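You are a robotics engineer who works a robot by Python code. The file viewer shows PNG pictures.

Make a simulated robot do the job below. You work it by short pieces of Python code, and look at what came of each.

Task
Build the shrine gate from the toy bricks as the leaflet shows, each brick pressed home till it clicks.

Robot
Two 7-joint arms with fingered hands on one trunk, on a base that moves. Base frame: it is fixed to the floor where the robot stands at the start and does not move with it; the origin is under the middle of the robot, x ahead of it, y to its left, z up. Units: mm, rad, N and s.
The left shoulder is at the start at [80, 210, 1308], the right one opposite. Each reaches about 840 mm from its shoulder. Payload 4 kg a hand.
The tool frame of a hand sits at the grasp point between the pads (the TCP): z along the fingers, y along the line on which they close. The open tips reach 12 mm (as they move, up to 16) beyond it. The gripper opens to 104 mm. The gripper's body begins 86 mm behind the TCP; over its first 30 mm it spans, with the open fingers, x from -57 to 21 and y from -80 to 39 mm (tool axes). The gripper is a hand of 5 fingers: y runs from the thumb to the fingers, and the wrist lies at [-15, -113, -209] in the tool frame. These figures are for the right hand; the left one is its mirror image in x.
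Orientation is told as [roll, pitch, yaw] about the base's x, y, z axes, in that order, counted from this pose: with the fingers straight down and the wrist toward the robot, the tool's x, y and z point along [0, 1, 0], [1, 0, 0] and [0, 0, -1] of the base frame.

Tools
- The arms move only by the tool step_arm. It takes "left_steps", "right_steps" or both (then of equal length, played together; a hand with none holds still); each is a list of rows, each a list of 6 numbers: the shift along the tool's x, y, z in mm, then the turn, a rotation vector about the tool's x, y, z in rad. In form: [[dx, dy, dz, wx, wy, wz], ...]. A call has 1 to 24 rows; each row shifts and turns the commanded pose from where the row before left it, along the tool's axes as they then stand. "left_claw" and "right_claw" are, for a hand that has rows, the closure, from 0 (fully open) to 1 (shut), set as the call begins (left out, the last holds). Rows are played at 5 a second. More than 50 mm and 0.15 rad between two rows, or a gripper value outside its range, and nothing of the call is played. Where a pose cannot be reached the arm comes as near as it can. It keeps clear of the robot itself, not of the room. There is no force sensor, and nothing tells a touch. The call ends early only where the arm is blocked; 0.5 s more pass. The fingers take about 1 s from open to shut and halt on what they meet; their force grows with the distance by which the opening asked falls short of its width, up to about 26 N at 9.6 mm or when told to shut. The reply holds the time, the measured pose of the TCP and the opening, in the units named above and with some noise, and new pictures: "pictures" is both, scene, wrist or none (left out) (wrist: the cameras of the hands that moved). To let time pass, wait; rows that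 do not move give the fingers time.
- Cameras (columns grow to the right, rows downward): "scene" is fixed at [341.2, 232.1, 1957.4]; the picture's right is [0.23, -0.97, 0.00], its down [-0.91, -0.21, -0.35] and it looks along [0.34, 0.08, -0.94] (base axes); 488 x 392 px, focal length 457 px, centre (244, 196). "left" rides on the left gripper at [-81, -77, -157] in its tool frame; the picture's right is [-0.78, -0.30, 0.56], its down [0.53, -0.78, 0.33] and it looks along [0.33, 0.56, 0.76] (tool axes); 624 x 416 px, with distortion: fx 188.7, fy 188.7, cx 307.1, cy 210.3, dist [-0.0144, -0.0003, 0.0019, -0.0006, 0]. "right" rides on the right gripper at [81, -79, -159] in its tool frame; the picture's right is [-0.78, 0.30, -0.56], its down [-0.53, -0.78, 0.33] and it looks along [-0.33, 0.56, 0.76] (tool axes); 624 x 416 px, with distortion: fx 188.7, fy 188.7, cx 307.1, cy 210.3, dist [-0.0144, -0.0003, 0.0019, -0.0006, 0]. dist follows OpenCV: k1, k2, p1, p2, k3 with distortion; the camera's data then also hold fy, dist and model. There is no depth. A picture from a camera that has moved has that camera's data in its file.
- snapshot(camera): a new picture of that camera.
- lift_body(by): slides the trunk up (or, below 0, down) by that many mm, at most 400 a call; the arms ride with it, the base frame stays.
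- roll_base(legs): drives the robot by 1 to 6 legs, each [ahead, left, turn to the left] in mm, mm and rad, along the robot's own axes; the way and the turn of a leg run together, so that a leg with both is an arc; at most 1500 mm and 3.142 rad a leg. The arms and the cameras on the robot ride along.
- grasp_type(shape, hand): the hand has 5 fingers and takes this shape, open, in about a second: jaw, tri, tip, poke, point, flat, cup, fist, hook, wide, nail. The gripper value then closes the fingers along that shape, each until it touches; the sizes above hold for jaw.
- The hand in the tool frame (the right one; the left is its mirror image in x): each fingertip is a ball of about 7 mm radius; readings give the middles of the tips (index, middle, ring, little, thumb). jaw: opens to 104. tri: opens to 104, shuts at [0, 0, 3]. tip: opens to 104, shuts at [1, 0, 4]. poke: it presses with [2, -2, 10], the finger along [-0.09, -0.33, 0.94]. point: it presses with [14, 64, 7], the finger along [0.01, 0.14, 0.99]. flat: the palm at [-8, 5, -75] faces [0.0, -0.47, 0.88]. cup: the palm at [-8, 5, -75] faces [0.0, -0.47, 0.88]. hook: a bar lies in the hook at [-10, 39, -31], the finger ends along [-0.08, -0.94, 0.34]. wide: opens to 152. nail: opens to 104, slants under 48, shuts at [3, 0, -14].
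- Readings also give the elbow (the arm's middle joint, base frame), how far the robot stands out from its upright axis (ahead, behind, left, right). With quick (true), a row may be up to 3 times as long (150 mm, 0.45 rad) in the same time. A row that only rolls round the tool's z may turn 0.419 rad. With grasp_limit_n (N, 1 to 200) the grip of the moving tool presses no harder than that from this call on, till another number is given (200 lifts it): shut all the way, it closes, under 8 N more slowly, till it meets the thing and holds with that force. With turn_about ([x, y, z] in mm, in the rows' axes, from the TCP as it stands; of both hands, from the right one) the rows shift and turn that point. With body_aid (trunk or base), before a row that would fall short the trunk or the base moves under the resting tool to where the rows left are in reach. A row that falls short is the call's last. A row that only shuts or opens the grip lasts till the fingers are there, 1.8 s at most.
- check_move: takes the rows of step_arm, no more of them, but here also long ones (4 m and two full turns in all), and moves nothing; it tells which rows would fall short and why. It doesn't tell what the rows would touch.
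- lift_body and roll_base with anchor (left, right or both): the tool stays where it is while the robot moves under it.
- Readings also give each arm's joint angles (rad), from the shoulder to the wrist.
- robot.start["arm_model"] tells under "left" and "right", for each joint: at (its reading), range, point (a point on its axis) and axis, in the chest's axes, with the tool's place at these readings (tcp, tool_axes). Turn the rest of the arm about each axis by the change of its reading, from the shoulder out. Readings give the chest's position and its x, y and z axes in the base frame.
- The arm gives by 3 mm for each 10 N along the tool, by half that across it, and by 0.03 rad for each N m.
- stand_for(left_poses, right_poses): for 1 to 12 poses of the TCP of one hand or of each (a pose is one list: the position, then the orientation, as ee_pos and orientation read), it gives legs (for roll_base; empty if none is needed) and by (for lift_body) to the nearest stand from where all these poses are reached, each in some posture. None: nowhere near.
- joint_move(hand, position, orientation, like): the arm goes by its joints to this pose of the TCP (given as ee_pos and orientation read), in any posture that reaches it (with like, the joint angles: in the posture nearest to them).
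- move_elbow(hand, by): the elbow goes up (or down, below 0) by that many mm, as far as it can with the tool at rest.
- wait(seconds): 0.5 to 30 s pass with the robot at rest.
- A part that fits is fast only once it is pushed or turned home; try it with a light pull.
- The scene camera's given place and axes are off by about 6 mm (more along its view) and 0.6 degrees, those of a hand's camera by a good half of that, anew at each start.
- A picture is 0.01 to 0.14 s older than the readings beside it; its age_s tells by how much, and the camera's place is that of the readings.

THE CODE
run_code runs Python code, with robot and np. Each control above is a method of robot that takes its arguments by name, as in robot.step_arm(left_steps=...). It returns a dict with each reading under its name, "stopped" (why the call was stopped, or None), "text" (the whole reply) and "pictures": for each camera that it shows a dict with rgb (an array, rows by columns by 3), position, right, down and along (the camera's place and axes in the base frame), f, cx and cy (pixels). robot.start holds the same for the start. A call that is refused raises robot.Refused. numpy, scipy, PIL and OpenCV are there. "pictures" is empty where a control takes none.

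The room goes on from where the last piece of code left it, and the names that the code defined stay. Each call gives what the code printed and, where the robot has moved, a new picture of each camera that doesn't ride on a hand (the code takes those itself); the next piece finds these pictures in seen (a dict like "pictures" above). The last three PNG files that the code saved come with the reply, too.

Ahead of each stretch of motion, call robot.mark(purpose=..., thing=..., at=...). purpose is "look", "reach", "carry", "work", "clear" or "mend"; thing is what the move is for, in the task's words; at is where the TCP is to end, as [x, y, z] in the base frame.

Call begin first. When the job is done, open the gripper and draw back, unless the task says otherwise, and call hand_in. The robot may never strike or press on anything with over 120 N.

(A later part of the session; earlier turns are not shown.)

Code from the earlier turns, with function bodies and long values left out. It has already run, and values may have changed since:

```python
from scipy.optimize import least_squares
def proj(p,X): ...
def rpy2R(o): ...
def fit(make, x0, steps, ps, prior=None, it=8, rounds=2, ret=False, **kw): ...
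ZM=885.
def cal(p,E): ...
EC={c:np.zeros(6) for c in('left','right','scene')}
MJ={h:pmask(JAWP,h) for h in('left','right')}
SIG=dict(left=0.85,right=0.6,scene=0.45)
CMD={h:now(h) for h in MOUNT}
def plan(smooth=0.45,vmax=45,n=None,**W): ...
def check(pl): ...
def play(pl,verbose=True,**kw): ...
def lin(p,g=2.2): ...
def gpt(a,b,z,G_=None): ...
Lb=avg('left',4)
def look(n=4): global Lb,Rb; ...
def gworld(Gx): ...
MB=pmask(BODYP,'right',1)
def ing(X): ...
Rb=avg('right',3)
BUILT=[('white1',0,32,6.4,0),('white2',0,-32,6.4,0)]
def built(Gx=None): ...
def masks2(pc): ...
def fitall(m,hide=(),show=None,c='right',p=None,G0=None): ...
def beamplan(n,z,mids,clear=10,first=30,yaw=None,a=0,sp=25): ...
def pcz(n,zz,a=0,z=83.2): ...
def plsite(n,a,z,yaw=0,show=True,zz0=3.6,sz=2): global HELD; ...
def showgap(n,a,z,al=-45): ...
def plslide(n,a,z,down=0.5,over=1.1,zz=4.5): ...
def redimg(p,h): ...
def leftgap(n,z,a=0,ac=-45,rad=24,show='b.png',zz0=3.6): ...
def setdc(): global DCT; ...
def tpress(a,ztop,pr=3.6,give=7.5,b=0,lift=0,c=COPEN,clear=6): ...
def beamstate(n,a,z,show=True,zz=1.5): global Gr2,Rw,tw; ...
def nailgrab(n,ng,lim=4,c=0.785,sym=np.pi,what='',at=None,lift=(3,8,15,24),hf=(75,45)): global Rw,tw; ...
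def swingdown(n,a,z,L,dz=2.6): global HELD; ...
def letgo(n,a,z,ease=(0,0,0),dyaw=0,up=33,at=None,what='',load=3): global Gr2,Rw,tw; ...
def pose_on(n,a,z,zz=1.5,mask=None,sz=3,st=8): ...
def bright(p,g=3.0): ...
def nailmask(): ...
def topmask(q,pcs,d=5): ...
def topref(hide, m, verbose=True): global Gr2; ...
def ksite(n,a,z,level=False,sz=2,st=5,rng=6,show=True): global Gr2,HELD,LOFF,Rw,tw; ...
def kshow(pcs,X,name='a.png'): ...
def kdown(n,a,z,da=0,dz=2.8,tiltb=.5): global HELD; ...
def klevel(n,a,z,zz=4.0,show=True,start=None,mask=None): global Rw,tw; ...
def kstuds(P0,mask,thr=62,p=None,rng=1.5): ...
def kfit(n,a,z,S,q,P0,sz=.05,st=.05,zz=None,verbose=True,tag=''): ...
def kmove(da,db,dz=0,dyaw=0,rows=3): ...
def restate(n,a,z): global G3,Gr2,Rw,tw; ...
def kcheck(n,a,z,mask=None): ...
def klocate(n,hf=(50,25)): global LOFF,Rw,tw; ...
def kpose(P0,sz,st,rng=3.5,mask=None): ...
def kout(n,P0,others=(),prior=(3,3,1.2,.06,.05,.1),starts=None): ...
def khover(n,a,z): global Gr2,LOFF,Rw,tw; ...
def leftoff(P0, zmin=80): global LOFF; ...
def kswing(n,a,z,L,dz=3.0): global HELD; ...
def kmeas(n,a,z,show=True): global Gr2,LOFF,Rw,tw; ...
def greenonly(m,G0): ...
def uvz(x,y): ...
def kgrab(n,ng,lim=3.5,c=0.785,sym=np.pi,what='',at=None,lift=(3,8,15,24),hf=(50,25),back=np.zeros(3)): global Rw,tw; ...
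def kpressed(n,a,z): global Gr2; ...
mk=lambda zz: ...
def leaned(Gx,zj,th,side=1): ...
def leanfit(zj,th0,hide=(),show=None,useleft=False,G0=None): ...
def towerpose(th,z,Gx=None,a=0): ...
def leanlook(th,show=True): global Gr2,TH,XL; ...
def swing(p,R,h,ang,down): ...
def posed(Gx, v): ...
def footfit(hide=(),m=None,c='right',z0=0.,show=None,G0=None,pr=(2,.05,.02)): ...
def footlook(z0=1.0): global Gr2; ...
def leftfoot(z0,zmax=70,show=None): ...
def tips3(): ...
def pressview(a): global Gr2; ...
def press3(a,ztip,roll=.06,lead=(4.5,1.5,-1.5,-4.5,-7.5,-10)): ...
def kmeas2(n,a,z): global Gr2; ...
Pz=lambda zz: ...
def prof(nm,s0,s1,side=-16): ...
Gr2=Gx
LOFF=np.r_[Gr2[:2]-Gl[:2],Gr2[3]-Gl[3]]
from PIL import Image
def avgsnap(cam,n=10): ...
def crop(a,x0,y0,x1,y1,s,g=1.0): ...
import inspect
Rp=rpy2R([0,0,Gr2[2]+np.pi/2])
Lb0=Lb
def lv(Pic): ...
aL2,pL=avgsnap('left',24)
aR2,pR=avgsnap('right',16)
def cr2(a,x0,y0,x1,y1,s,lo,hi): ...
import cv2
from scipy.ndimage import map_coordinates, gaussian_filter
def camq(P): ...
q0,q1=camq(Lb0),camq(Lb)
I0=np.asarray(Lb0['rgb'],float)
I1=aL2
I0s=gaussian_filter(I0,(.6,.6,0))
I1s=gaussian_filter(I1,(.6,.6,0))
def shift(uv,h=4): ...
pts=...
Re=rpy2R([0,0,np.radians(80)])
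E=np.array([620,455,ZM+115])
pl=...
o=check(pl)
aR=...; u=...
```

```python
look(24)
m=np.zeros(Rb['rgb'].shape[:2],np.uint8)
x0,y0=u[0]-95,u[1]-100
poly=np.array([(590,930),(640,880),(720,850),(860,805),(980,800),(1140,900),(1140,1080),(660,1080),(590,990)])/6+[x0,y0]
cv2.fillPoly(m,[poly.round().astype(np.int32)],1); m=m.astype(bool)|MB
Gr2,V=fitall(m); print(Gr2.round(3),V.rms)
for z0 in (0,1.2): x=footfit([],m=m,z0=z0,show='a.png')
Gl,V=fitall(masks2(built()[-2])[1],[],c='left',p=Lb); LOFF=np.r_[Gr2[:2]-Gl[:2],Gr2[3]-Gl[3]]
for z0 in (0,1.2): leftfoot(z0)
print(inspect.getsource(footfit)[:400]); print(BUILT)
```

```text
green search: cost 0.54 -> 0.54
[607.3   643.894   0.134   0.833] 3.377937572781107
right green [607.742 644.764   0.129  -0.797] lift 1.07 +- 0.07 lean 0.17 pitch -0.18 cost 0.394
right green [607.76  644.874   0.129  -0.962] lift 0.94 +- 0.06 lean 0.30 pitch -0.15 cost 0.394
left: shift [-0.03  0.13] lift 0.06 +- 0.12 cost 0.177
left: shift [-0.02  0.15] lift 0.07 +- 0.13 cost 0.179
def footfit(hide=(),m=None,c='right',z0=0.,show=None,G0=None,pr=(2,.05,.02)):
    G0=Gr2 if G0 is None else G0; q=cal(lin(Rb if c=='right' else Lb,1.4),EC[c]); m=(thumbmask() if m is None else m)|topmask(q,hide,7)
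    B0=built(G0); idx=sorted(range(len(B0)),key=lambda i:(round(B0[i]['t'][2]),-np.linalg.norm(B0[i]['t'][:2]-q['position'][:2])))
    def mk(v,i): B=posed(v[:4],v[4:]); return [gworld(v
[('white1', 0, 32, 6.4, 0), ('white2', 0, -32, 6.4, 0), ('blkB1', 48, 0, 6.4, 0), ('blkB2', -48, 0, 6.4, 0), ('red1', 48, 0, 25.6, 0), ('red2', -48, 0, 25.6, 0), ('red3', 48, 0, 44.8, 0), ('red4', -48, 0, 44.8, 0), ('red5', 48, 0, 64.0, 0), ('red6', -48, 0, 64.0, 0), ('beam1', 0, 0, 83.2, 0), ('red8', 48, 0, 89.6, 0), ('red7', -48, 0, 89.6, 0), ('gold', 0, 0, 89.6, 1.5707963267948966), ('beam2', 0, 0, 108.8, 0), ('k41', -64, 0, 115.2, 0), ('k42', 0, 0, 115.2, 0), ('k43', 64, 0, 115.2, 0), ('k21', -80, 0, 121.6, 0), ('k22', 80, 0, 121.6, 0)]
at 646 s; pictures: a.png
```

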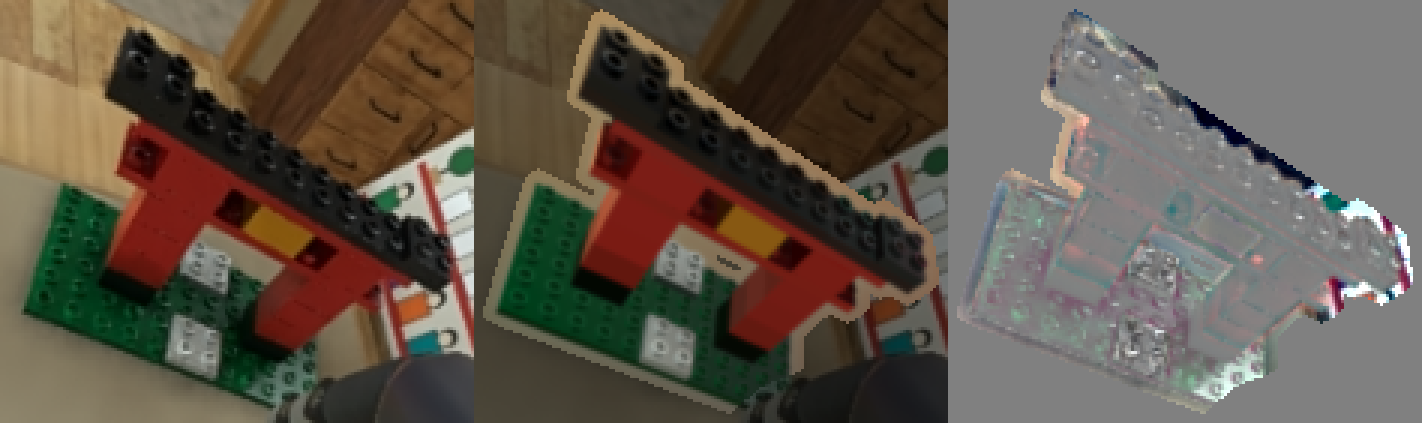

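```python
q=cal(Rb,EC['right']); keep=np.zeros(m.shape,np.uint8)
P=np.array([gpt(a_,b_,ZM+z_,Gr2) for a_ in(-104,104) for b_ in(-56,30) for z_ in(0,8)]+[gpt(a_,-16,ZM+45,Gr2) for a_ in(-64,64)])
cv2.fillConvexPoly(keep,cv2.convexHull(proj(q,P).round().astype(np.int32)),1)
m2=m|~keep.astype(bool)
G0=np.r_[607.6,644.8,0.129,0]
for z0 in (0,1.2): x=footfit([],m=m2,z0=z0,show='a.png',G0=G0,pr=(2,.004,.003))
```

```text
right green [607.667 645.34    0.13   -1.138] lift 0.09 +- 0.20 lean 0.29 pitch 0.18 cost 0.268
right green [607.656 645.018   0.127  -0.781] lift -0.08 +- 0.16 lean 0.37 pitch 0.06 cost 0.263
at 646 s; pictures: a.png
```

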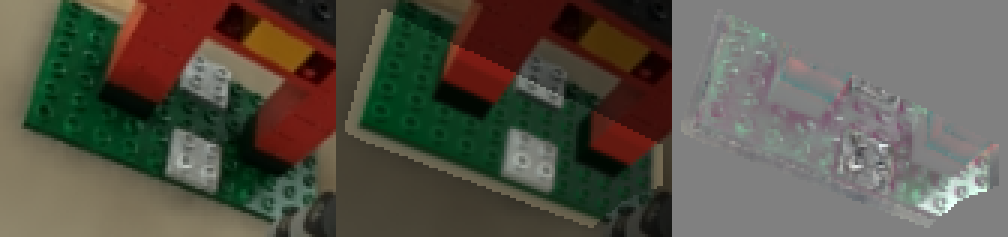

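```python
G1=x[:4]
def whitefit(c):
    if c=='right': q=cal(lin(Rb,1.4),EC['right']); mm=m2; Gq=G1
    else: q=cal(lin(Lb,1.3),EC['left']); q['position']=q['position']+LOFF; mm=MJ['left']; Gq=Gr2
    B0=built(Gq); idx=sorted(range(len(B0)),key=lambda i:(round(B0[i]['t'][2]),-np.linalg.norm(B0[i]['t'][:2]-q['position'][:2])))
    foc=[0]+[k+1 for k,i in enumerate(idx) if BUILT[i][3]<30]
    def mk(v,i):
        d=q['right']*v[0]+q['down']*v[1]; B=[dict(pc,t=pc['t']+[0,0,v[2+j] if j<2 else 0]) for j,pc in enumerate(B0)]
        return [dict(pc,t=pc['t']+d) for pc in [gworld(Gq)]+[B[j] for j in idx]],None
    y,sd,V=fit(mk,[0,0,.3,.3],[.4]*4,[(q,dict(mask=mm,sig=SIG[c]))],prior=([0,0,.3,.3],[4,4,3,3]),focus=foc,pad=3,sc=12,ss=5,rounds=2,it=8)
    print(c,'white proud',y[2:].round(2),'+-',sd[2:].round(2))
whitefit('right'); whitefit('left')
crop(aR,u[0]-45,u[1]-12,u[0]+10,u[1]+55,15,0.8).save('z_r.png')
```

```text
right white proud [-0.06 -0.28] +- [0.19 0.15]
left white proud [0.05 2.66] +- [0.13 0.88]
at 646 s; pictures: z_r.png
```

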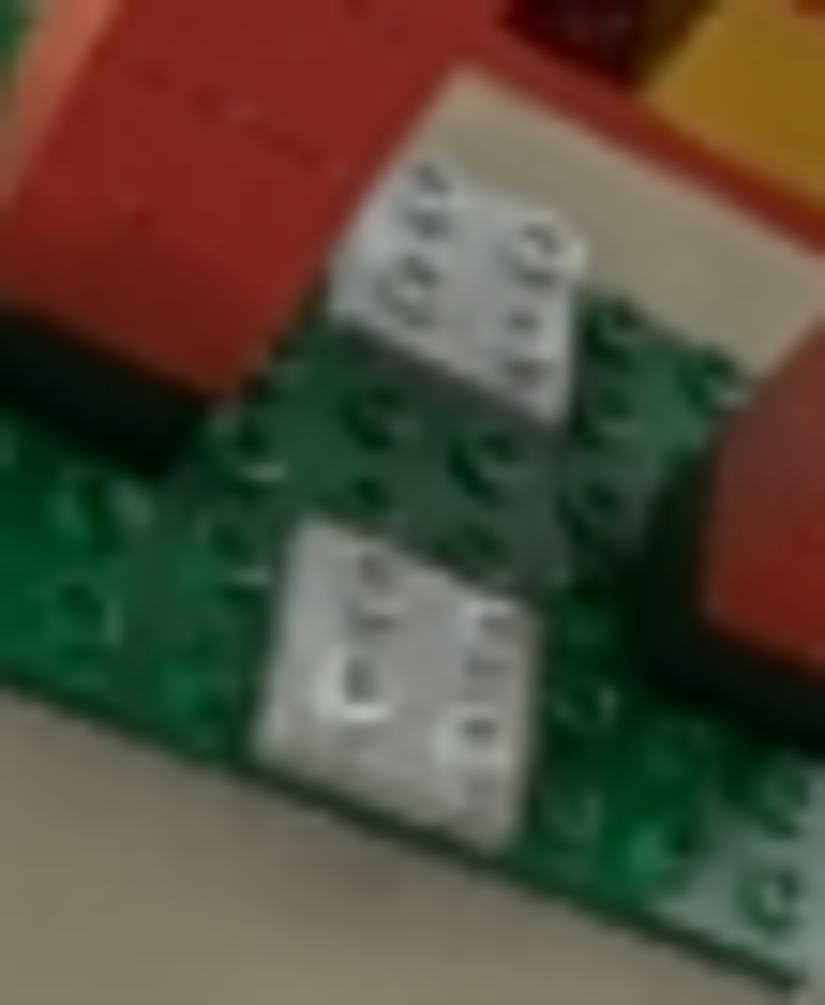

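Request:
hand_in()

```text
Handed in.
```

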